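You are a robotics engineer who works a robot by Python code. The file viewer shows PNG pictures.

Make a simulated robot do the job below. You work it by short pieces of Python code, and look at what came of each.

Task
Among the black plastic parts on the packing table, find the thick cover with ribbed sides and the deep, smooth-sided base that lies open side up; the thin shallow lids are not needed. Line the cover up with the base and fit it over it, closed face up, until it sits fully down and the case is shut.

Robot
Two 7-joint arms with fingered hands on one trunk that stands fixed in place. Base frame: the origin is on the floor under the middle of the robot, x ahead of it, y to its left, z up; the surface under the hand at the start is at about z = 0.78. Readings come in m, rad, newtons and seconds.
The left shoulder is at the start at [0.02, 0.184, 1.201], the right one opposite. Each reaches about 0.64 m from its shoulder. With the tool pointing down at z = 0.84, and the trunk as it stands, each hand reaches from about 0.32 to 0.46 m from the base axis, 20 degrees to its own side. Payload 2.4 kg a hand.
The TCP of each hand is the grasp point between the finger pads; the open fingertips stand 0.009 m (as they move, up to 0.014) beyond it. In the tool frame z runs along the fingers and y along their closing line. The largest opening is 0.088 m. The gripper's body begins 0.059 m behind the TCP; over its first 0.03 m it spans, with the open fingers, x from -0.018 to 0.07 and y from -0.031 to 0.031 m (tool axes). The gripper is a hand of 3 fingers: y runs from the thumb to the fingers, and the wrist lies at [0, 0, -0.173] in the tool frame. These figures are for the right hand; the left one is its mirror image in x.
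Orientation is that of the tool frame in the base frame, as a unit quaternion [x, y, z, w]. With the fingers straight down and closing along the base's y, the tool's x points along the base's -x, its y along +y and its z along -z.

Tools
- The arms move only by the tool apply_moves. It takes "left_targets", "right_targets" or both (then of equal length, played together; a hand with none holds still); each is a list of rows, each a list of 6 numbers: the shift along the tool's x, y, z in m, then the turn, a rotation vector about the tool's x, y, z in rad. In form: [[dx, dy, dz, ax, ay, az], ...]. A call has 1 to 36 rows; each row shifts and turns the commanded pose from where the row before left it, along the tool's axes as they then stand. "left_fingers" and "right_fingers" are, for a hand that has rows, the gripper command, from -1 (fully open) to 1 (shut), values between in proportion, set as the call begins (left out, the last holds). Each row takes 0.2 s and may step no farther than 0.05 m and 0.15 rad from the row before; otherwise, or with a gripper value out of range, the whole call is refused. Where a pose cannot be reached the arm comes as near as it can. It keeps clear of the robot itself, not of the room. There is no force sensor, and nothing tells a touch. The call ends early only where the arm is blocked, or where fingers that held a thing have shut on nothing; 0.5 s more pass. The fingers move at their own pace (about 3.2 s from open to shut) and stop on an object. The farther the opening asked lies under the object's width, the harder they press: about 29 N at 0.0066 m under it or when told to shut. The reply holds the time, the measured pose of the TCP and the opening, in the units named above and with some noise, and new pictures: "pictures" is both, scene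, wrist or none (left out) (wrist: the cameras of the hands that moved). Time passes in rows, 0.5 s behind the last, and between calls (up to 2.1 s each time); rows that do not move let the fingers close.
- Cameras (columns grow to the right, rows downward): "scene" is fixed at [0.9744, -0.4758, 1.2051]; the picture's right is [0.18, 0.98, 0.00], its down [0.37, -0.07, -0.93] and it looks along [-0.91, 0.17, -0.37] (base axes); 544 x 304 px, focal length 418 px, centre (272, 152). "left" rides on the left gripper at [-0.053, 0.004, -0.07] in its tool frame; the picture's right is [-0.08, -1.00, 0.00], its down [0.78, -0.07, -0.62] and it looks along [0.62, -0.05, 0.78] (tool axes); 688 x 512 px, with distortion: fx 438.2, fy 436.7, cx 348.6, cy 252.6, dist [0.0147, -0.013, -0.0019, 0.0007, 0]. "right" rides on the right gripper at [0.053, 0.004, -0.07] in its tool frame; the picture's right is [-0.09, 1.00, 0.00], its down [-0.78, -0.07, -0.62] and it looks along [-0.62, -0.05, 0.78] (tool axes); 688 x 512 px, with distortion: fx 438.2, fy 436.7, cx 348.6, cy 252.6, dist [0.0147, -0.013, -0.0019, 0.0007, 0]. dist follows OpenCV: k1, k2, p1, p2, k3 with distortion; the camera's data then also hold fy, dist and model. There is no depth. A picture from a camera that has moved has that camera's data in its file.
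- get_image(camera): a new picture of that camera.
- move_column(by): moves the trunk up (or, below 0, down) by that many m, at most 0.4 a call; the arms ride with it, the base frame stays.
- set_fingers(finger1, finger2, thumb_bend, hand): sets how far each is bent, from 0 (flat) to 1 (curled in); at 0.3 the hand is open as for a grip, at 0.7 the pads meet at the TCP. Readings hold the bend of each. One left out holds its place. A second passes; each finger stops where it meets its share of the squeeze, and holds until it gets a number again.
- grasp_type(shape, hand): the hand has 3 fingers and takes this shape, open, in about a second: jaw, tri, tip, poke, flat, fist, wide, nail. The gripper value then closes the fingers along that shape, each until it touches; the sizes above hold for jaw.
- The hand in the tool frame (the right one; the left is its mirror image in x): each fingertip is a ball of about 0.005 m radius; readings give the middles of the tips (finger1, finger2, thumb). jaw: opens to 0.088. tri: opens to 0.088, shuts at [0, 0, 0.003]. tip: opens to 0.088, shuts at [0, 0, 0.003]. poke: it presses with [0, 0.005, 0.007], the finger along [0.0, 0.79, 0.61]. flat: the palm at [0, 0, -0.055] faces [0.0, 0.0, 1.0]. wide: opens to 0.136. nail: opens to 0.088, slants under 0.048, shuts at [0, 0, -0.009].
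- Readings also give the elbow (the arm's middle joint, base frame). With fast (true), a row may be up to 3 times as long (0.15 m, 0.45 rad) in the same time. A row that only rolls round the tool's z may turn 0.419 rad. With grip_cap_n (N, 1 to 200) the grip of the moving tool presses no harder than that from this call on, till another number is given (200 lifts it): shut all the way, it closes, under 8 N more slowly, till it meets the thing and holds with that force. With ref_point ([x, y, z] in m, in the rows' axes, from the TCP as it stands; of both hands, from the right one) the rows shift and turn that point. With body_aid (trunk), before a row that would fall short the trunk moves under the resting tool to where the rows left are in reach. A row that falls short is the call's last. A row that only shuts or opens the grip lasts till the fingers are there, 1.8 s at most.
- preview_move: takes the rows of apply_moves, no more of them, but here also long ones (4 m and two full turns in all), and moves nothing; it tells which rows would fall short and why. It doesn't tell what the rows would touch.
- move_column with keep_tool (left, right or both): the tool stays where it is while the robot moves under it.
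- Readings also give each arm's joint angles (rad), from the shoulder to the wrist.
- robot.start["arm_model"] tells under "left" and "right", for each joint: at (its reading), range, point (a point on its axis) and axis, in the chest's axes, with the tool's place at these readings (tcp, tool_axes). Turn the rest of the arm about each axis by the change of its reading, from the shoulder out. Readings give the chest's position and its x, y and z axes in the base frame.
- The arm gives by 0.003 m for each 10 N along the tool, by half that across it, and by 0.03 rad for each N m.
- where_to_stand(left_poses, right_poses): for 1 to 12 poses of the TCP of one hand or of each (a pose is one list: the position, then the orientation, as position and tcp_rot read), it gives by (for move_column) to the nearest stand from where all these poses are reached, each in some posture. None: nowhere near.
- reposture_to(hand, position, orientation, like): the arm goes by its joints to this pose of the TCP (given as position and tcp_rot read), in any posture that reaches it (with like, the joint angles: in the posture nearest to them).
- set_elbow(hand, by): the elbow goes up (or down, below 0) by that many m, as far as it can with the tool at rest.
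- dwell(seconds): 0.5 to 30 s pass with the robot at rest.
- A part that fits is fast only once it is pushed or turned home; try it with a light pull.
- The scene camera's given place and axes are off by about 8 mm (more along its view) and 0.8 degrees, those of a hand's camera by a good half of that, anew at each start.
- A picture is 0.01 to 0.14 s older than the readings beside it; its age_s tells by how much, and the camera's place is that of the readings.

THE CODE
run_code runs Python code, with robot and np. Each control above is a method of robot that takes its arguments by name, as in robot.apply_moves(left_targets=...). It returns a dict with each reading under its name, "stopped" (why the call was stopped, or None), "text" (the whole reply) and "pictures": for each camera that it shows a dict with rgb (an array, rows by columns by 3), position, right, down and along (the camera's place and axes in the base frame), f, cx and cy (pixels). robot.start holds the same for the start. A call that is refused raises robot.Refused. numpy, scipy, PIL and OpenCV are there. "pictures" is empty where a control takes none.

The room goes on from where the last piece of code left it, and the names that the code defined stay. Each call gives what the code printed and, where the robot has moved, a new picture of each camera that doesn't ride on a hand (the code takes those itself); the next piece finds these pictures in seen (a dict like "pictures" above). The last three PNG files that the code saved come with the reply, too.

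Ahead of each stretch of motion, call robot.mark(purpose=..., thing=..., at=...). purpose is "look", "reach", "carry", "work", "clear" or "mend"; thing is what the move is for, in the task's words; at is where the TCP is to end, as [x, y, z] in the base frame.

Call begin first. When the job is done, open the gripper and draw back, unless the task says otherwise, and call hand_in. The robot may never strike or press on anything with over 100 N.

Request:
begin()

```text
The code runs in /workdir/runs/start0.
time: 0.0
left_position: [0.2746, -0.0229, 1.0408]
left_tcp_rot: [0.0, 1.0, 0.0, 0.0]
left_finger_gap: 0.088
left_shape: jaw
left_bend: [0.3, 0.3, 0.3]
left_fingertips: [[-0.0076, 0.0489, 0.0031], [0.0079, 0.0491, 0.0026], [-0.0002, -0.05, 0.0036]]
left_joint angles: [1.993, 0.099, 1.189, 1.794, 1.937, 1.175, -0.033]
left_elbow: [0.2413, 0.1839, 1.2899]
right_position: [0.0261, -0.4671, 1.0751]
right_tcp_rot: [0.0, 1.0, -0.001, 0.0]
right_finger_gap: 0.088
right_shape: jaw
right_bend: [0.3, 0.3, 0.3]
right_fingertips: [[0.0072, 0.0497, 0.0045], [-0.0074, 0.0489, 0.0043], [0.0002, -0.0494, 0.0029]]
right_joint angles: [2.398, 0.473, -1.686, 2.042, -2.152, 1.019, -0.82]
right_elbow: [0.1534, -0.3183, 1.3492]
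trunk travel left (down, up): [-0.414, 0.416]
chest position: [-0.0004, -0.0006, 1.2007]
chest axes: [[1.0, -0.0002, -0.0002], [0.0002, 1.0, 0.0001], [0.0002, -0.0001, 1.0]]
at 0 s; pictures: scene
```

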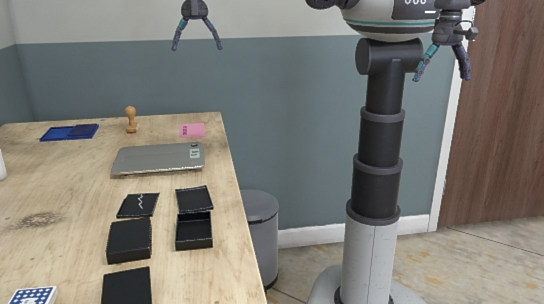

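```python
from PIL import Image
import cv2
print(robot.start.keys())
print(robot.start['arm_model'])
ims={}
for c in ['scene','left','right']:
    r=robot.get_image(camera=c)
    p=r['pictures'][c]
    ims[c]=p
    print(c,{k:v for k,v in p.items() if k!='rgb'})
Image.fromarray(ims['scene']['rgb']).resize((1632,912),Image.LANCZOS).save('scene.png')
Image.fromarray(ims['left']['rgb']).save('left.png')
Image.fromarray(ims['right']['rgb']).save('right.png')
```

```text
dict_keys(['stopped', 'text', 'time', 'left_position', 'left_tcp_rot', 'left_finger_gap', 'left_shape', 'left_bend', 'left_fingertips', 'left_joint angles', 'left_elbow', 'right_position', 'right_tcp_rot', 'right_finger_gap', 'right_shape', 'right_bend', 'right_fingertips', 'right_joint angles', 'right_elbow', 'trunk travel left (down, up)', 'chest position', 'chest axes', 'pictures', 'arm_model'])
{'left': {'at': [1.99299, 0.09966, 1.1877, 1.79437, 1.93679, 1.17461, -0.03246], 'range': [[-1.15192, 2.96706], [-0.40143, 2.56563], [-2.56563, 2.56563], [0.03491, 2.51327], [-2.86234, 2.86234], [-2.00713, 2.00713], [-3.00197, 3.00197]], 'point': [[0.0198, 0.1234, 0.0002], [0.0198, 0.1845, 0.0002], [0.0849, 0.1916, 0.0295], [0.2431, 0.1841, 0.0898], [0.2698, 0.1161, 0.0712], [0.2743, -0.0223, 0.0133], [0.2743, -0.0223, -0.0417]], 'axis': [[0.0, -1.0, 0.0001], [-0.4099, 0.0001, 0.9121], [-0.9076, -0.0995, -0.4079], [0.3463, 0.3718, -0.8613], [-0.0302, 0.9221, 0.3859], [0.9995, 0.0326, 0.0004], [-0.0004, 0.0001, 1.0]], 'slides': [False, False, False, False, False, False, False], 'tcp': [0.2744, -0.0223, -0.1598], 'tool_axes': [[-1.0, -0.0001, -0.0004], [-0.0001, 1.0, -0.0001], [0.0004, -0.0001, -1.0]]}, 'right': {'at': [2.39773, 0.47368, -1.68634, 2.04186, -2.15217, 1.01857, -0.82013], 'range': [[-1.15192, 2.96706],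 [-0.40143, 2.56563], [-2.56563, 2.56563], [0.03491, 2.51327], [-2.86234, 2.86234], [-2.00713, 2.00713], [-3.00197, 3.00197]], 'point': [[0.0198, -0.123, 0.0003], [0.0198, -0.1841, 0.0003], [0.063, -0.2169, 0.0473], [0.1536, -0.3164, 0.1502], [0.119, -0.3786, 0.1254], [0.0256, -0.4658, 0.0466], [0.0256, -0.4658, -0.0084]], 'axis': [[0.0, -1.0, 0.0001], [0.7359, -0.0001, -0.677], [0.6025, -0.456, 0.655], [0.6954, -0.1027, -0.7112], [-0.6224, -0.5808, -0.5247], [0.6821, -0.7313, 0.0003], [0.0003, -0.0002, -1.0]], 'slides': [False, False, False, False, False, False, False], 'tcp': [0.0256, -0.4658, -0.1264], 'tool_axes': [[-1.0, 0.0, -0.0003], [0.0, 1.0, -0.0002], [0.0003, -0.0002, -1.0]]}}
scene {'position': array([ 0.9744, -0.4758,  1.2051]), 'right': array([0.1805, 0.9836, 0.    ]), 'down': array([ 0.3651, -0.067 , -0.9285]), 'along': array([-0.9133,  0.1676, -0.3712]), 'f': 417.6, 'cx': 272.0, 'cy': 152.0, 'age_s': 0.104}
left {'position': array([ 0.3278, -0.0182,  1.1103]), 'right': array([ 0.0845, -0.9964, -0.0024]), 'down': array([-0.7811, -0.0679,  0.6207]), 'along': array([-0.6187, -0.0506, -0.784 ]), 'f': 438.2, 'cx': 348.6, 'cy': 252.6, 'fy': 436.7, 'dist': array([ 0.0147, -0.013 , -0.0019,  0.0007,  0.    ]), 'model': 'radial', 'age_s': 0.086}
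right {'position': array([-0.0263, -0.4616,  1.1441]), 'right': array([8.380e-02, 9.965e-01, 1.000e-04]), 'down': array([ 0.7808, -0.0657,  0.6213]), 'along': array([ 0.6191, -0.052 , -0.7836]), 'f': 438.2, 'cx': 348.6, 'cy': 252.6, 'fy': 436.7, 'dist': array([ 0.0147, -0.013 , -0.0019,  0.0007,  0.    ]), 'model': 'radial', 'age_s': 0.104}
at 0 s; pictures: scene.png, left.png, right.png
```

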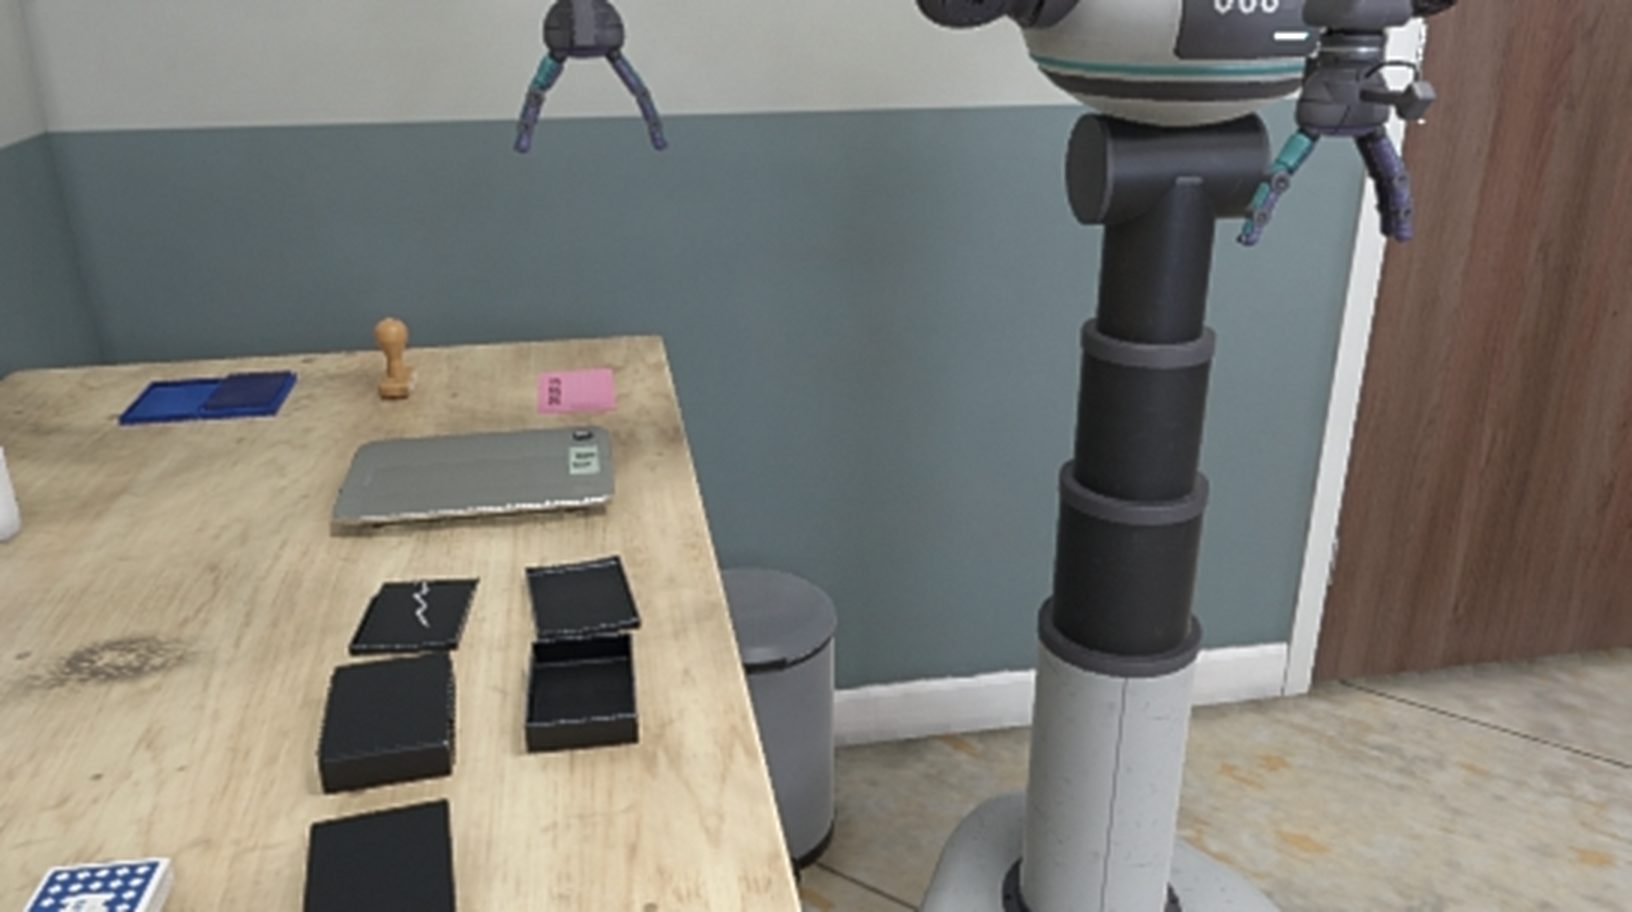

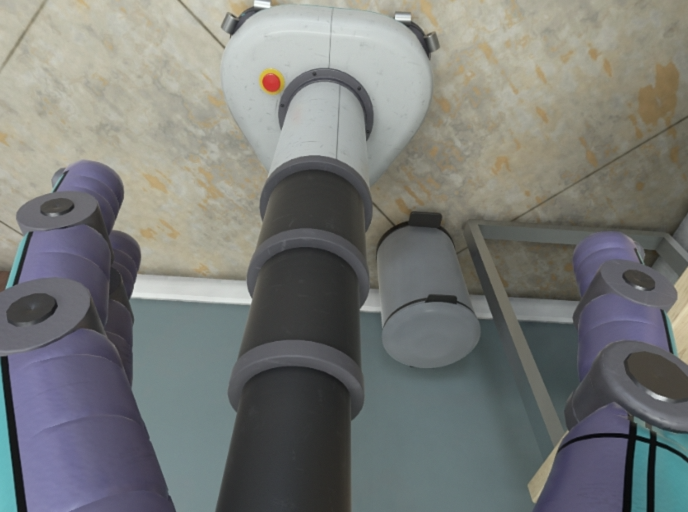

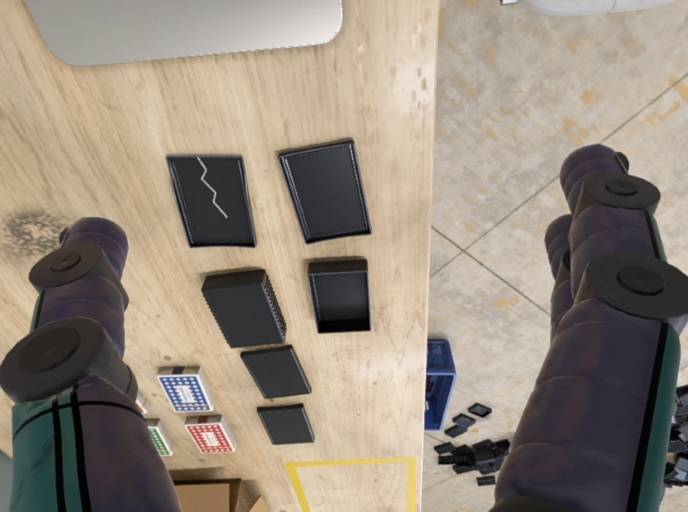

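```python
def crop(p,box,s,name,gamma=0.6):
    a=p['rgb'] if isinstance(p,dict) else p
    a=(255*(a/255.0)**gamma).astype(np.uint8)
    x0,y0,x1,y1=box
    im=Image.fromarray(a[y0:y1,x0:x1]).resize(((x1-x0)*s,(y1-y0)*s),Image.BICUBIC)
    im.save(name)
def avg(c,n=6):
    ps=[robot.get_image(camera=c)['pictures'][c] for i in range(n)]
    p=dict(ps[-1]); p['rgb']=np.mean([q['rgb'].astype(float) for q in ps],0)
    for k in ['position','right','down','along']:
        p[k]=np.mean([q[k] for q in ps],0)
    return p
S0=avg('scene',8); R0=avg('right',8)
crop(S0,(85,175,235,304),8,'s.png')
crop(R0,(180,240,400,400),6,'r.png')
```

```text
at 0 s; pictures: s.png, r.png
```

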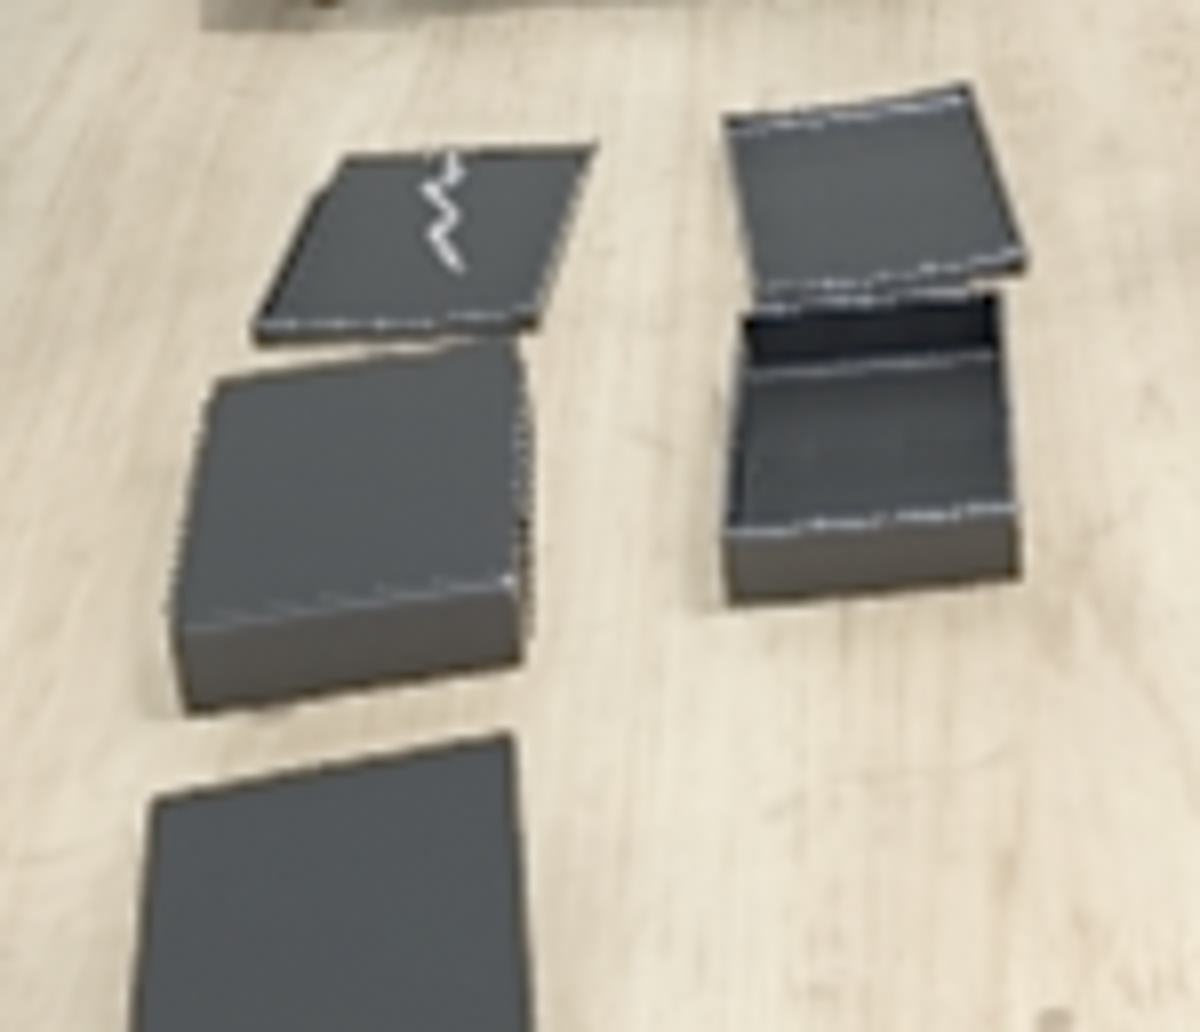

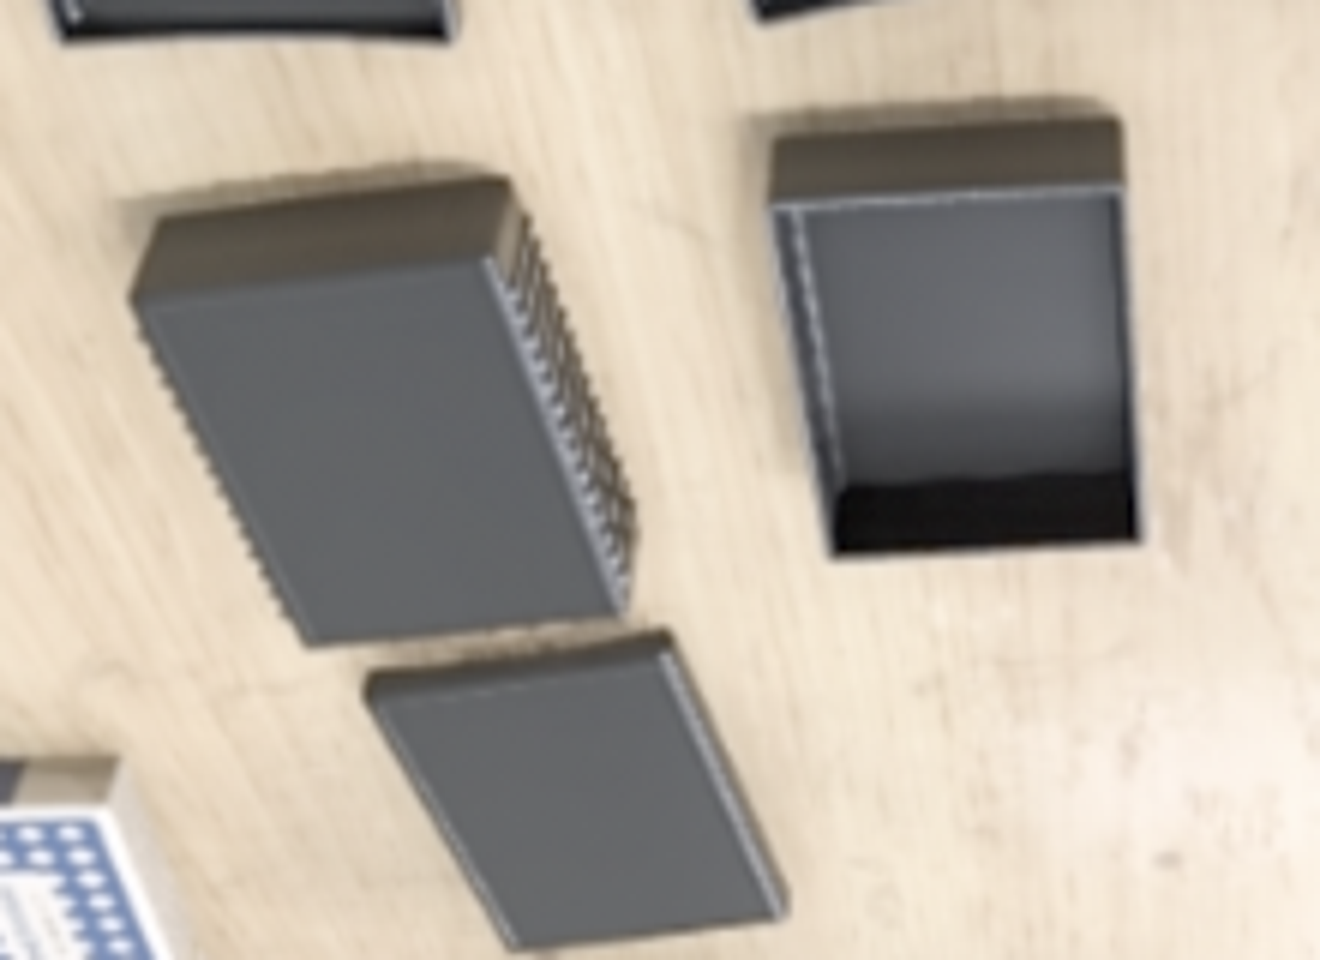

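```python
from scipy.spatial.transform import Rotation as Rot
from scipy.optimize import least_squares
np.set_printoptions(precision=4,suppress=True,linewidth=150)
def Kd(p):
    K=np.array([[p['f'],0,p['cx']],[0,p.get('fy',p['f']),p['cy']],[0,0,1.]])
    return K,np.array(p.get('dist',np.zeros(5)),float)
def camR(p):
    M=np.array([p['right'],p['down'],p['along']]).T
    u,s,v=np.linalg.svd(M); return u@v
def ray(p,uv):
    K,d=Kd(p)
    n=cv2.undistortPoints(np.array(uv,float).reshape(1,1,2),K,d).ravel()
    v=camR(p)@np.array([n[0],n[1],1]); return v/np.linalg.norm(v)
def onz(p,uv,z):
    v=ray(p,uv); o=np.array(p['position']); return o+v*(z-o[2])/v[2]
def proj(p,X):
    K,d=Kd(p); X=np.atleast_2d(X)
    Y=(X-p['position'])@camR(p)
    return cv2.projectPoints(Y.reshape(-1,1,3),np.zeros(3),np.zeros(3),K,d)[0].reshape(-1,2)
def tri(obs):
    A=np.zeros((3,3));b=np.zeros(3)
    for p,uv in obs:
        v=ray(p,uv);M=np.eye(3)-np.outer(v,v);A+=M;b+=M@p['position']
    X=np.linalg.solve(A,b)
    return X,[np.linalg.norm(np.cross(X-p['position'],ray(p,uv))) for p,uv in obs]
fs=lambda X,Y:(85+X/8-.5,175+Y/8-.5)
fr=lambda X,Y:(180+X/6-.5,240+Y/6-.5)
cs=[fs(218,382),fs(515,337),fs(517,582),fs(175,628)]
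cr=[fr(132,298),fr(490,256),fr(624,614),fr(308,647)]
bs=[fs(742,312),fs(998,290),fs(1017,508),fs(724,533)]
br=[fr(770,205),fr(1124,185),fr(1143,544),fr(830,560)]
for a,b in zip(cs+bs,cr+br):
    print(*tri([(S0,a),(R0,b)]))
print('bottom')
for uv in [fr(162,217),fr(508,176),fr(776,140),fr(1119,117)]: print(onz(R0,uv,0.78))
for uv in [fs(188,716),fs(523,661),fs(728,606),fs(1021,578)]: print(onz(S0,uv,0.78))
for z in [0.80,0.805,0.81]:
    print(z); print(np.array([onz(R0,uv,z) for uv in cr+br]))
```

```text
[ 0.2773 -0.643   0.8059] [np.float64(0.00017712528720603777), np.float64(0.00017712528720597944)]
[ 0.2715 -0.578   0.8073] [np.float64(0.00038811980928399185), np.float64(0.0003881198092837878)]
[ 0.3686 -0.5707  0.8055] [np.float64(0.0009430647879770277), np.float64(0.0009430647879771194)]
[ 0.3733 -0.6358  0.8057] [np.float64(1.3848347671350743e-05), np.float64(1.384834767140449e-05)]
[ 0.2655 -0.5277  0.8053] [np.float64(0.0003900805705930158), np.float64(0.000390080570592834)]
[ 0.2661 -0.4675  0.8053] [np.float64(1.6987337956611804e-05), np.float64(1.698733795661533e-05)]
[ 0.3584 -0.4684  0.8042] [np.float64(0.000826699381786492), np.float64(0.0008266993817865571)]
[ 0.3573 -0.5291  0.8047] [np.float64(0.00045824393749492555), np.float64(0.0004582439374948424)]
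bottom
[ 0.2809 -0.6452  0.78  ]
[ 0.2763 -0.5796  0.78  ]
[ 0.2719 -0.5298  0.78  ]
[ 0.2717 -0.4679  0.78  ]
[ 0.367 -0.638  0.78 ]
[ 0.3601 -0.572   0.78  ]
[ 0.3479 -0.5302  0.78  ]
[ 0.3488 -0.4675  0.78  ]
0.8
[[ 0.2825 -0.6459  0.8   ]
 [ 0.2778 -0.5801  0.8   ]
 [ 0.3753 -0.5735  0.8   ]
 [ 0.38   -0.6388  0.8   ]
 [ 0.27   -0.5291  0.8   ]
 [ 0.2706 -0.4676  0.8   ]
 [ 0.3632 -0.4693  0.8   ]
 [ 0.3627 -0.5305  0.8   ]]
0.805
[[ 0.278  -0.6432  0.805 ]
 [ 0.2734 -0.5783  0.805 ]
 [ 0.3695 -0.5719  0.805 ]
 [ 0.3741 -0.6362  0.805 ]
 [ 0.2657 -0.5281  0.805 ]
 [ 0.2663 -0.4675  0.805 ]
 [ 0.3575 -0.4692  0.805 ]
 [ 0.3571 -0.5295  0.805 ]]
0.81
[[ 0.2736 -0.6406  0.81  ]
 [ 0.269  -0.5766  0.81  ]
 [ 0.3637 -0.5703  0.81  ]
 [ 0.3682 -0.6336  0.81  ]
 [ 0.2614 -0.5272  0.81  ]
 [ 0.262  -0.4674  0.81  ]
 [ 0.3519 -0.4691  0.81  ]
 [ 0.3514 -0.5285  0.81  ]]
at 0 s; pictures: none, as the robot has not moved
```

```python
AM=robot.start['arm_model']['right']
def fk(q):
    R=np.eye(3);t=np.zeros(3);pts=[]
    for i in range(7):
        a=np.array(AM['axis'][i]);a/=np.linalg.norm(a);p=np.array(AM['point'][i])
        pts.append(R@p+t)
        Ri=Rot.from_rotvec(a*(q[i]-AM['at'][i])).as_matrix()
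        t=R@(p-Ri@p)+t;R=R@Ri
    return R@np.array(AM['tcp'])+t,R@np.array(AM['tool_axes']).T,np.array(pts)
for e in [0.035,0.1,0.2,0.3,0.4,0.5,0.6,0.8]:
    q=np.array(AM['at']);q[3]=e
    _,_,P=fk(q);print(e,np.linalg.norm(P[5]-P[1]))
def ori(theta,yaw=0,phi=0):
    R0_=np.array([[1,0,0],[0,-1,0],[0,0,-1.]]).T
    return Rot.from_euler('z',yaw,degrees=True)*Rot.from_euler('x',-phi,degrees=True)*Rot.from_euler('y',-theta,degrees=True)*Rot.from_matrix(R0_)
print(ori(35,0,3).as_matrix())
sh=np.array([0.0194,-0.1847])
for th,yaw,phi,off in [(0,4,0,0),(35,4,0,.02),(35,0,3,.02),(40,4,0,.02),(40,2,3,.02),(45,4,0,.02),(45,4,3,.02),(50,4,0,.02),(40,4,0,.03),(45,4,0,.03),(60,4,0,0.005)]:
    R=ori(th,yaw,phi);p=np.array([0.323-off,-0.607-off*0.07,0.801])
    w=p-0.173*R.as_matrix()[:,2]
    r=robot.where_to_stand(right_poses=[list(p)+list(R.as_quat())])
    print(th,yaw,phi,off,np.linalg.norm(w[:2]-sh).round(4),r['text'])
crop(S0,(160,0,240,64),14,'s.png',0.8)
crop(S0,(400,0,490,90),11,'s2.png',0.8)
```

```text
0.035 0.46077549992228745
0.1 0.461977246643645
0.2 0.462874546687914
0.3 0.46261669721327
0.4 0.4612043457185638
0.5 0.4586410389509382
0.6 0.45493321450325674
0.8 0.4441241190959966
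[[ 0.8192  0.      0.5736]
 [ 0.03   -0.9986 -0.0429]
 [ 0.5728  0.0523 -0.818 ]]
0 4 0 0 0.5201 by: None
35 4 0 0.02 0.4685 by: None
35 0 3 0.02 0.4553 by: None
40 4 0 0.02 0.4647 by: None
40 2 3 0.02 0.4545 by: None
45 4 0 0.02 0.4614 by: None
45 4 3 0.02 0.4553 by: None
50 4 0 0.02 0.4587 by: None
40 4 0 0.03 0.4618 by: None
45 4 0 0.03 0.4587 by: None
60 4 0 0.005 0.4581 by: None
at 0 s; pictures: scene, s.png, s2.png
```

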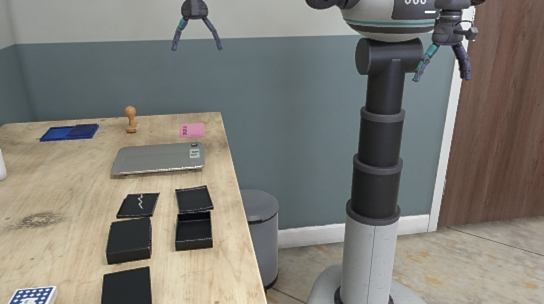

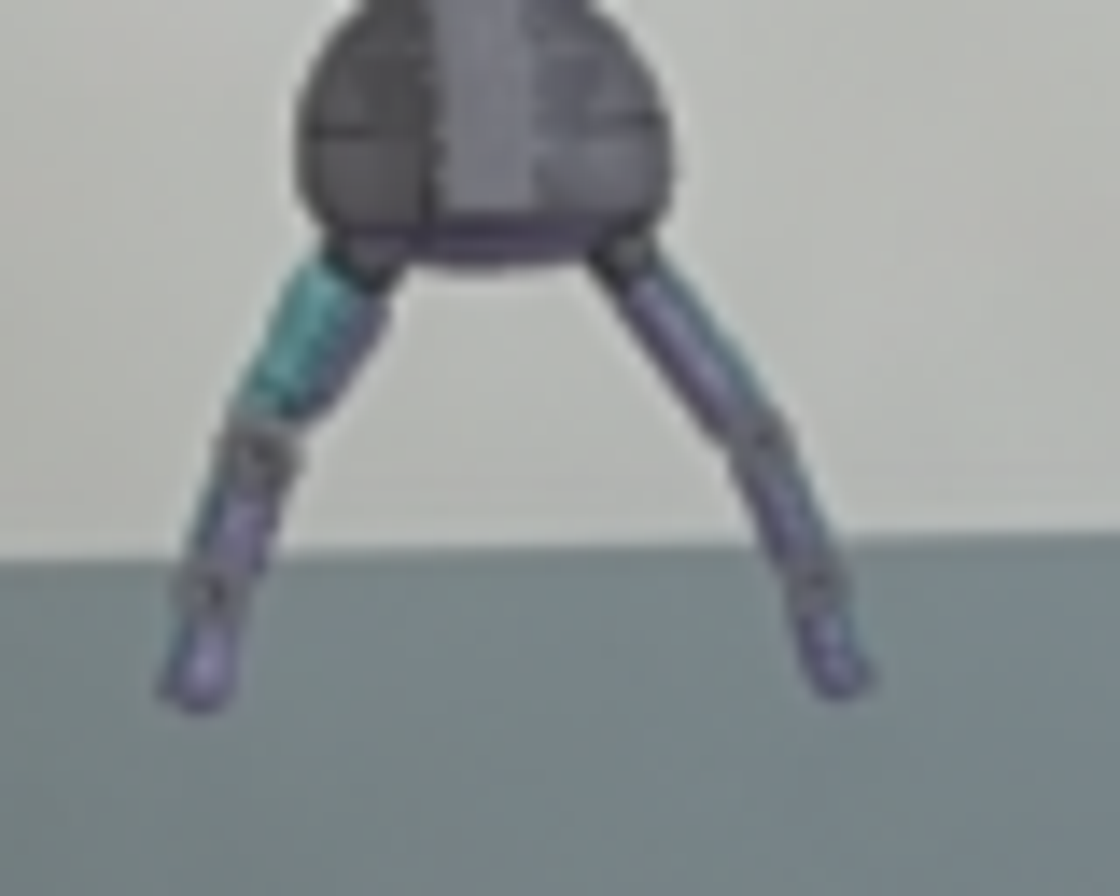

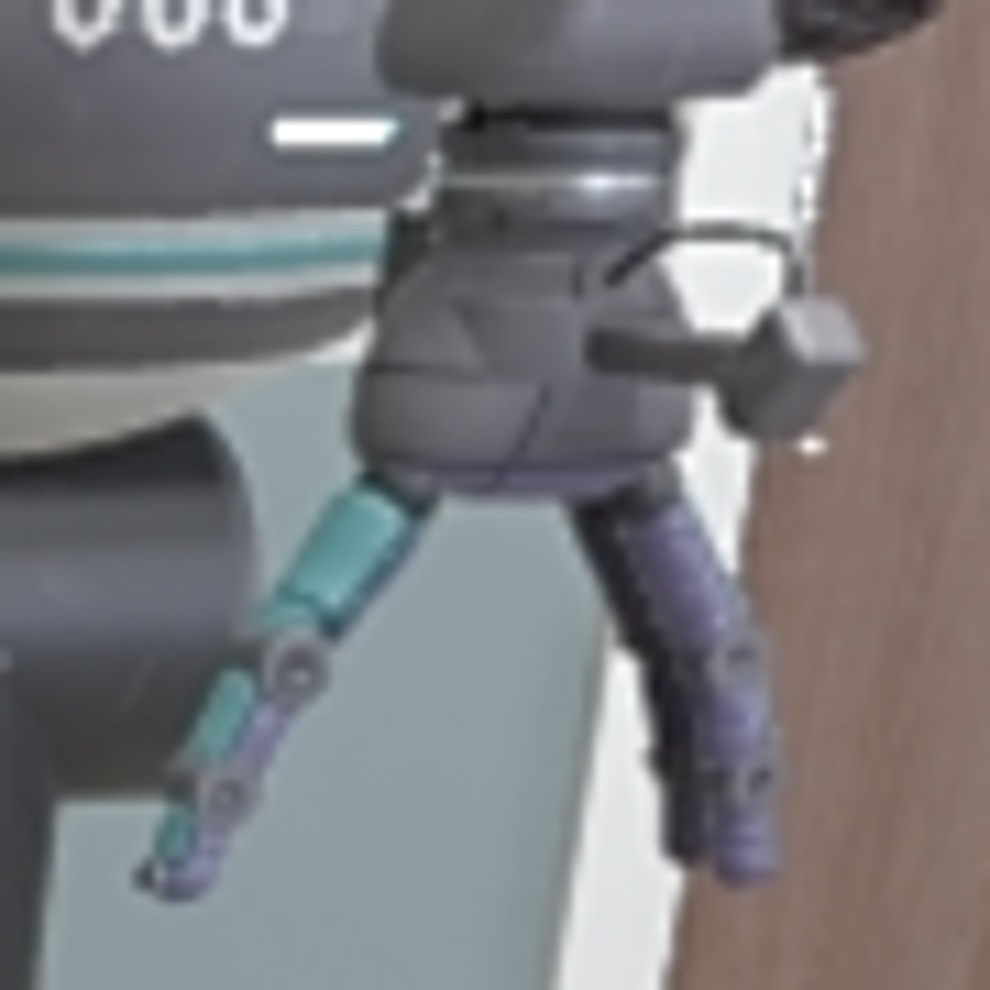

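```python
def wts(p,R):
    w=np.array(p)-0.173*R.as_matrix()[:,2]
    r=robot.where_to_stand(right_poses=[list(p)+list(R.as_quat())])
    return np.linalg.norm(w[:2]-sh).round(4),w[2].round(3),r['text']
for y in [-0.5,-0.54,-0.56,-0.57,-0.58,-0.59,-0.60]:
    print(y,wts([0.303,y,0.801],ori(45,4,0)),wts([0.303,y,0.801],ori(45,4,0)*Rot.from_euler('z',np.pi)))
for th in [20,25,30,35,40,45,50]:
    print('B',th,wts([0.323,-0.607,0.801],ori(th,-86,0)),wts([0.322,-0.592,0.801],ori(th,-86,0)))
print(wts([0.312,-0.498,0.801],ori(0,0,0)))
```

```text
-0.5 (np.float64(0.3619), np.float64(0.923), 'by: -0.2') (np.float64(0.3619), np.float64(0.923), 'by: -0.2')
-0.54 (np.float64(0.3981), np.float64(0.923), 'by: -0.3') (np.float64(0.3981), np.float64(0.923), 'by: -0.3')
-0.56 (np.float64(0.4165), np.float64(0.923), 'by: -0.3') (np.float64(0.4165), np.float64(0.923), 'by: -0.3')
-0.57 (np.float64(0.4257), np.float64(0.923), 'by: -0.3') (np.float64(0.4257), np.float64(0.923), 'by: -0.3')
-0.58 (np.float64(0.435), np.float64(0.923), 'by: -0.3') (np.float64(0.435), np.float64(0.923), 'by: -0.3')
-0.59 (np.float64(0.4443), np.float64(0.923), 'by: None') (np.float64(0.4443), np.float64(0.923), 'by: None')
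-0.6 (np.float64(0.4536), np.float64(0.923), 'by: None') (np.float64(0.4536), np.float64(0.923), 'by: None')
B 20 (np.float64(0.4708), np.float64(0.964), 'by: None') (np.float64(0.4587), np.float64(0.964), 'by: None')
B 25 (np.float64(0.4595), np.float64(0.958), 'by: None') (np.float64(0.4476), np.float64(0.958), 'by: None')
B 30 (np.float64(0.4488), np.float64(0.951), 'by: None') (np.float64(0.437), np.float64(0.951), 'by: -0.2')
B 35 (np.float64(0.4388), np.float64(0.943), 'by: None') (np.float64(0.4272), np.float64(0.943), 'by: -0.2')
B 40 (np.float64(0.4295), np.float64(0.934), 'by: -0.3') (np.float64(0.4181), np.float64(0.934), 'by: -0.3')
B 45 (np.float64(0.421), np.float64(0.923), 'by: -0.3') (np.float64(0.4097), np.float64(0.923), 'by: -0.3')
B 50 (np.float64(0.4133), np.float64(0.912), 'by: -0.3') (np.float64(0.4022), np.float64(0.912), 'by: -0.3')
(np.float64(0.4287), np.float64(0.974), 'by: -0.2')
at 0 s; pictures: scene
```

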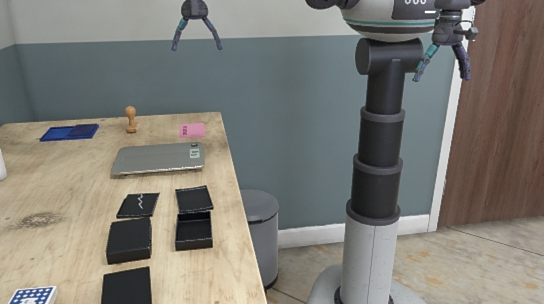

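```python
st=robot.start
p0=np.array(st['right_position']);Rr0=Rot.from_quat(st['right_tcp_rot'])
def row(pa,Ra,pb,Rb):
    return list(Ra.inv().apply(np.array(pb)-pa))+list((Ra.inv()*Rb).as_rotvec())
S3=np.array([0.0194,-0.1847,1.201])
for d in [0.43,0.44,0.445,0.45,0.455,0.46,0.465]:
    R=ori(45,4,0)
    u=np.array([0.16,-0.43,-0.01]);u/=np.linalg.norm(u)
    p=S3+u*d+0.173*R.as_matrix()[:,2]
    out=[]
    for mid in [90,-90]:
        Rm=ori(20,4,0)*Rot.from_euler('z',mid,degrees=True);pm=(p0+p)/2
        r=robot.preview_move(right_targets=[row(p0,Rr0,pm,Rm),row(pm,Rm,p,R)])
        print(d,mid,r['text'])
```

```text
0.43 90 every row is in reach
right fingertips at the last pose, as now bent (base frame): [[0.303, -0.626, 1.071], [0.292, -0.627, 1.06], [0.29, -0.528, 1.066]]
0.43 -90 every row is in reach
right fingertips at the last pose, as now bent (base frame): [[0.303, -0.626, 1.071], [0.292, -0.627, 1.06], [0.29, -0.528, 1.066]]
0.44 90 every row is in reach
right fingertips at the last pose, as now bent (base frame): [[0.307, -0.636, 1.071], [0.295, -0.636, 1.059], [0.293, -0.537, 1.066]]
0.44 -90 every row is in reach
right fingertips at the last pose, as now bent (base frame): [[0.307, -0.636, 1.071], [0.295, -0.636, 1.059], [0.293, -0.537, 1.066]]
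0.445 90 every row is in reach
right fingertips at the last pose, as now bent (base frame): [[0.308, -0.64, 1.071], [0.297, -0.641, 1.059], [0.295, -0.542, 1.066]]
0.445 -90 every row is in reach
right fingertips at the last pose, as now bent (base frame): [[0.308, -0.64, 1.071], [0.297, -0.641, 1.059], [0.295, -0.542, 1.066]]
0.45 90 every row is in reach
right fingertips at the last pose, as now bent (base frame): [[0.31, -0.645, 1.071], [0.299, -0.646, 1.059], [0.297, -0.547, 1.066]]
0.45 -90 every row is in reach
right fingertips at the last pose, as now bent (base frame): [[0.31, -0.645, 1.07], [0.299, -0.646, 1.059], [0.297, -0.547, 1.066]]
0.455 90 every row is in reach
right fingertips at the last pose, as now bent (base frame): [[0.312, -0.65, 1.07], [0.3, -0.65, 1.059], [0.298, -0.551, 1.066]]
0.455 -90 every row is in reach
right fingertips at the last pose, as now bent (base frame): [[0.312, -0.65, 1.07], [0.3, -0.65, 1.059], [0.298, -0.551, 1.066]]
0.46 90 every row is in reach
right fingertips at the last pose, as now bent (base frame): [[0.313, -0.654, 1.07], [0.302, -0.655, 1.059], [0.3, -0.556, 1.065]]
0.46 -90 right hand would fall short: row 2 (row 2: joint 7 at its end (1 is at the shoulder); short by 0.003 m and 0.017 rad; another posture of the arm reaches the last pose; with body_aid the robot looks for a place from which the rows are in reach)
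right fingertips at the last pose, as now bent (base frame): [[0.313, -0.654, 1.07], [0.302, -0.655, 1.059], [0.3, -0.556, 1.065]]
0.465 90 every row is in reach
right fingertips at the last pose, as now bent (base frame): [[0.315, -0.659, 1.07], [0.304, -0.66, 1.059], [0.302, -0.561, 1.065]]
0.465 -90 right hand would fall short: row 2 (row 2: joint 7 at its end (1 is at the shoulder); short by 0.009 m and 0.087 rad; another posture of the arm reaches the last pose; with body_aid the robot looks for a place from which the rows are in reach)
right fingertips at the last pose, as now bent (base frame): [[0.315, -0.659, 1.07], [0.304, -0.66, 1.059], [0.302, -0.561, 1.065]]
at 0 s; pictures: scene
```

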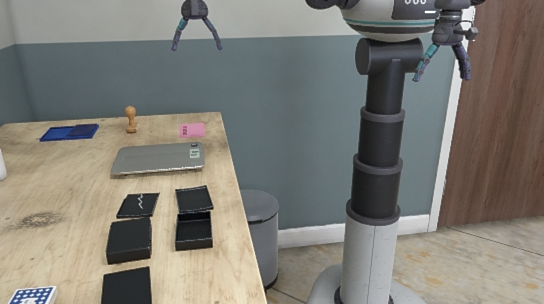

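```python
lo,hi=np.array(AM['range']).T
def ik(p,R,chz,sw,q0):
    pc=np.array(p)-np.array([-0.0004,-0.0006,chz]);Rm=R.as_matrix()
    S=np.array(AM['point'][1]);W=pc-0.173*Rm[:,2];u=(W-S)/np.linalg.norm(W-S)
    up=np.array([0,0,1.])-u*u[2];up/=np.linalg.norm(up);sd=np.cross(u,up)
    e=np.cos(sw)*up+np.sin(sw)*sd
    def f(q):
        t,Rq,P=fk(q);v=P[3]-S;v-=u*(v@u);v/=np.linalg.norm(v)
        return np.r_[(t-pc)*5,Rot.from_matrix(Rq@Rm.T).as_rotvec(),0.3*(v-e)]
    r=least_squares(f,q0)
    return r.x,r.cost,fk(r.x)[2][3]+[0,0,chz]
for name,p,R in [('grasp',[0.301,-0.603,0.803],ori(45,4)),('view',[0.275,-0.553,0.90],ori(45,4)),('place',[0.29,-0.495,0.803],ori(45,-1))]:
    for sw in [-60,-30,0,30,60,90,120]:
        q,c,e=ik(p,R,0.955,np.radians(sw),np.array([1.8,1.0,-1.0,1.0,-1.6,1.2,2.8]))
        print(name,sw,q.round(2),round(c,6),e.round(3),(q>lo).all() and (q<hi).all())
```

```text
grasp -60 [ 1.69  0.98 -1.15  0.56 -1.26  1.4   3.02] 0.0 [ 0.134 -0.396  0.959] False
grasp -30 [ 1.91  1.05 -0.83  0.56 -1.76  1.25  3.01] 0.0 [ 0.121 -0.402  0.972] False
grasp 0 [ 2.1   1.16 -0.49  0.56 -2.29  1.12  3.08] 0.0 [ 0.104 -0.408  0.978] False
grasp 30 [ 2.22  1.29 -0.1   0.56 -2.86  1.04  3.22] 0.0 [ 0.086 -0.415  0.972] False
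grasp 60 [ 2.07  1.43  0.55  0.56 -3.45  1.04  3.39] 0.0 [ 0.072 -0.419  0.959] False
grasp 90 [ 4.09  1.68 -0.97  0.56 -4.02  1.13  3.53] 0.0 [ 0.067 -0.419  0.94 ] False
grasp 120 [ 3.69  1.8  -0.07  0.56 -4.54  1.26  3.6 ] 0.0 [ 0.072 -0.416  0.921] False
view -60 [ 2.09  0.6  -1.53  1.24 -1.35  1.65  2.82] 0.0 [ 0.178 -0.341  1.046] True
view -30 [ 2.45  0.65 -1.3   1.24 -1.77  1.34  2.82] 0.0 [ 0.137 -0.348  1.086] True
view 0 [ 2.8   0.75 -1.09  1.24 -2.24  1.05  2.96] 0.0 [ 0.084 -0.365  1.101] True
view 30 [ 3.17  0.91 -0.93  1.24 -2.84  0.88  3.27] 0.0 [ 0.032 -0.386  1.086] False
view 60 [ 3.59  1.1  -0.85  1.24 -3.52  0.89  3.68] 0.0 [-0.004 -0.406  1.046] False
view 90 [ 3.38  1.41 -3.32 -0.78 -0.88  1.23  3.76] 0.0 [-0.015 -0.419  0.991] False
view 120 [ 0.62  1.54 -0.08 -0.78 -1.39  1.42  3.85] 0.0 [ 0.002 -0.423  0.935] False
place -60 [ 1.9   0.39 -1.26  1.7  -1.13  1.49  2.56] 0.0 [ 0.223 -0.297  1.016] True
place -30 [ 2.29  0.54 -1.07  1.7  -1.43  1.11  2.44] 0.0 [ 0.174 -0.326  1.073] True
place 0 [ 2.68  0.74 -0.94  1.7  -1.78  0.7   2.46] 0.0 [ 0.105 -0.361  1.094] True
place 30 [ 3.15  0.97 -0.93  1.7  -2.49  0.35  2.89] 0.0 [ 0.034 -0.393  1.073] False
place 60 [ 3.84  1.17 -1.18  1.7  -3.94  0.39  4.06] 0.0 [-0.019 -0.414  1.016] False
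place 90 [ 4.88  1.2  -1.79  1.7  -4.56  0.75  4.4 ] 0.0 [-0.04  -0.416  0.939] False
place 120 [ 5.69  1.04 -2.17  1.7  -4.89  1.16  4.39] 0.0 [-0.025 -0.401  0.862] False
at 0 s; pictures: none, as the robot has not moved
```

```python
def oriU(theta,yaw=0,phi=0): return ori(theta,yaw,phi)*Rot.from_euler('z',np.pi)
# lid corners
for a,b in [(fs(345,155),(167,156)),(fs(598,143),(243,155)),(fs(540,312),(256,247)),(fs(250,322),(190,247)),(fs(722,117),(278,152)),(fs(970,84),(352,139)),(fs(1028,255),(372,233)),(fs(755,290),(306,243))]:
    print(tri([(S0,a),(R0,b)])[0])
for name,p,R,cz in [('m1',[0.205,-0.546,1.10],oriU(15,1),1.2),('view',[0.205,-0.546,0.875],oriU(15,1),0.976),('grasp',[0.291,-0.603,0.803],oriU(37,2),0.976),('place',[0.28,-0.497,0.803],oriU(37,-2),0.976)]:
    for sw in [-90,-60,-30,0]:
        q,c,e=ik(p,R,cz,np.radians(sw),np.array([1.8,1.0,-1.0,1.0,-1.6,1.2,-.3]))
        print(name,sw,q.round(2),round(c,6),e.round(3),(q>lo).all() and (q<hi).all())
camt=np.array([0.053,0.004,-0.07]);camRt=Rr0.inv().as_matrix()@camR(R0)
def simcam(p,R):
    M=R.as_matrix()@camRt;d=dict(R0);d.update(position=np.array(p)+R.apply(camt),right=M[:,0],down=M[:,1],along=M[:,2]);return d
P8=np.array([onz(R0,uv,0.805) for uv in cr+br])
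print(proj(simcam([0.205,-0.546,0.875],oriU(15,1)),P8))
print(robot.preview_move(right_targets=[row(p0,Rr0,[0.205,-0.546,1.10],oriU(15,1))])['text'])
r=robot.get_image(camera='right');print(r.keys());print(r['text'])
```

```text
[ 0.133  -0.6358  0.7888]
[ 0.1376 -0.5693  0.7886]
[ 0.2357 -0.5773  0.7935]
[ 0.2299 -0.6444  0.7941]
[ 0.1355 -0.5368  0.7925]
[ 0.1286 -0.4709  0.7933]
[ 0.2283 -0.4595  0.7931]
[ 0.2347 -0.5262  0.7937]
m1 -90 [ 1.73  0.55 -1.76  1.33 -1.43  1.79 -0.3 ] 0.0 [ 0.207 -0.331  1.236] True
m1 -60 [ 2.09  0.53 -1.52  1.33 -1.83  1.45 -0.28] 0.0 [ 0.188 -0.327  1.295] True
m1 -30 [ 2.45  0.58 -1.29  1.33 -2.28  1.16 -0.12] 0.0 [ 0.144 -0.336  1.339] True
m1 0 [ 2.81  0.7  -1.08  1.33 -2.84  0.98  0.19] 0.0 [ 0.087 -0.356  1.355] True
view -90 [ 1.73  0.55 -1.75  1.33 -1.43  1.78 -0.31] 0.0 [ 0.207 -0.331  1.011] True
view -60 [ 2.09  0.53 -1.52  1.33 -1.83  1.45 -0.29] 0.0 [ 0.188 -0.327  1.071] True
view -30 [ 2.45  0.58 -1.28  1.33 -2.28  1.16 -0.13] 0.0 [ 0.144 -0.337  1.115] True
view 0 [ 2.81  0.7  -1.08  1.33 -2.84  0.97  0.19] 0.0 [ 0.087 -0.356  1.131] True
grasp -90 [ 1.45  0.91 -1.45  0.59 -0.9   1.49 -0.02] 0.0 [ 0.146 -0.388  0.958] True
grasp -60 [ 1.68  0.94 -1.14  0.59 -1.39  1.35 -0.08] 0.0 [ 0.141 -0.392  0.979] True
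grasp -30 [ 1.9   1.03 -0.81  0.59 -1.89  1.19 -0.07] 0.0 [ 0.127 -0.399  0.994] True
grasp 0 [ 2.08  1.14 -0.47  0.59 -2.44  1.06  0.03] 0.0 [ 0.108 -0.407  0.999] True
place -90 [ 1.5   0.3  -1.48  1.67 -0.89  1.74 -0.34] 0.0 [ 0.24  -0.28   0.958] True
place -60 [ 1.88  0.38 -1.24  1.67 -1.23  1.39 -0.53] 0.0 [ 0.225 -0.296  1.033] True
place -30 [ 2.26  0.54 -1.04  1.67 -1.54  1.   -0.61] 0.0 [ 0.178 -0.327  1.089] True
place 0 [ 2.64  0.75 -0.9   1.67 -1.95  0.6  -0.52] 0.0 [ 0.11  -0.363  1.109] True
[[133.8707 231.7444]
 [279.3735 216.1316]
 [320.5453 321.2515]
 [216.8764 330.0957]
 [398.7007 196.286 ]
 [550.8191 187.6462]
 [498.2719 302.2904]
 [391.6826 307.4102]]
every row is in reach
right fingertips at the last pose, as now bent (base frame): [[0.197, -0.496, 1.093], [0.213, -0.496, 1.097], [0.206, -0.595, 1.096]]
dict_keys(['stopped', 'text', 'taken', 'pictures'])
taken
at 0 s; pictures: scene
```

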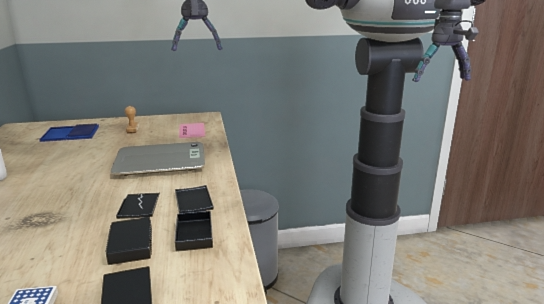

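```python
from scipy.spatial.transform import Slerp
from scipy.interpolate import PchipInterpolator
cmd={'p':p0.copy(),'R':Rr0}
def path(wps,step=0.03,astep=0.09,nmin=2):
    P=np.array([cmd['p']]+[np.array(w[0],float) for w in wps]);Rs=Rot.concatenate([cmd['R']]+[w[1] for w in wps])
    L=[max(np.linalg.norm(P[i+1]-P[i])/step,(Rs[i].inv()*Rs[i+1]).magnitude()/astep,1e-3) for i in range(len(wps))]
    s=np.r_[0,np.cumsum(L)];n=max(nmin,int(np.ceil(s[-1]*1.3)))
    t=np.linspace(0,1,n+1);t=0.5*t+0.5*(t*t*(3-2*t));t=np.clip(t*s[-1],0,s[-1])
    PP=PchipInterpolator(s,P)(t);RR=Slerp(s,Rs)(t)
    return [row(PP[i],RR[i],PP[i+1],RR[i+1]) for i in range(n)]
def show(r):
    R=Rot.from_quat(r['right_tcp_rot'])
    print('t',r['time'],'stopped',r['stopped'],'pos',r['right_position'],'cmd',cmd['p'],'roterr deg',np.degrees((R*cmd['R'].inv()).as_rotvec()).round(2))
    print(' gap',r['right_finger_gap'],'bend',r['right_bend'],'tips',r['right_fingertips'],'q',r['right_joint angles'],'elbow',r['right_elbow'],'chest',r['chest position'])
def go(wps,step=0.03,astep=0.09,nmin=2,**kw):
    rows=path(wps,step,astep,nmin)
    r=robot.apply_moves(right_targets=rows,**kw)
    cmd['p']=np.array(wps[-1][0],float);cmd['R']=wps[-1][1]
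    show(r);return r
robot.mark(purpose='reach',thing='thick cover with ribbed sides',at=[0.291,-0.603,0.803])
r=go([([0.20,-0.546,1.095],oriU(15,1))],pictures='wrist')
pw=r['pictures']['right'];Rm=Rot.from_quat(r['right_tcp_rot'])
print(Rm.inv().apply(pw['position']-np.array(r['right_position'])));print(Rm.inv().as_matrix()@camR(pw));print(camRt)
R1=avg('right',10);S1=avg('scene',8)
r=robot.move_column(by=-0.222);cmd['p'][2]-=0.222;show(r)
R2=avg('right',10);S2=avg('scene',8)
crop(R1,(0,0,688,512),2,'r1.png',0.8);crop(R2,(0,0,688,512),2,'r2.png',0.8)
```

```text
t 2.3 stopped None pos [0.2018, -0.5455, 1.0934] cmd [ 0.2   -0.546  1.095] roterr deg [ 0.11 -0.06 -0.06]
 gap 0.088 bend [0.3, 0.3, 0.3] tips [[0.0072, 0.0497, 0.0045], [-0.0074, 0.0489, 0.0043], [0.0002, -0.0494, 0.0029]] q [2.264, 0.548, -1.398, 1.36, -2.033, 1.285, -0.251] elbow [0.1663, -0.3298, 1.3197] chest [-0.0004, -0.0006, 1.2007]
[ 0.0533  0.0061 -0.0699]
[[-0.0848 -0.782  -0.6174]
 [ 0.9964 -0.0668 -0.0523]
 [-0.0003 -0.6196  0.7849]]
[[-0.0838 -0.7808 -0.6191]
 [ 0.9965 -0.067  -0.0504]
 [-0.0021 -0.6212  0.7837]]
t 5.6 stopped None pos [0.2004, -0.5443, 0.8724] cmd [ 0.2   -0.546  0.873] roterr deg [ 0.11 -0.06 -0.06]
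 gap 0.088 bend [0.3, 0.3, 0.3] tips [[0.0072, 0.0497, 0.0045], [-0.0074, 0.0489, 0.0043], [0.0002, -0.0494, 0.0029]] q [2.281, 0.553, -1.389, 1.358, -2.054, 1.271, -0.246] elbow [0.1688, -0.3311, 1.0996] chest [-0.0006, 0.0011, 0.978]
at 6 s; pictures: scene, r1.png, r2.png
```

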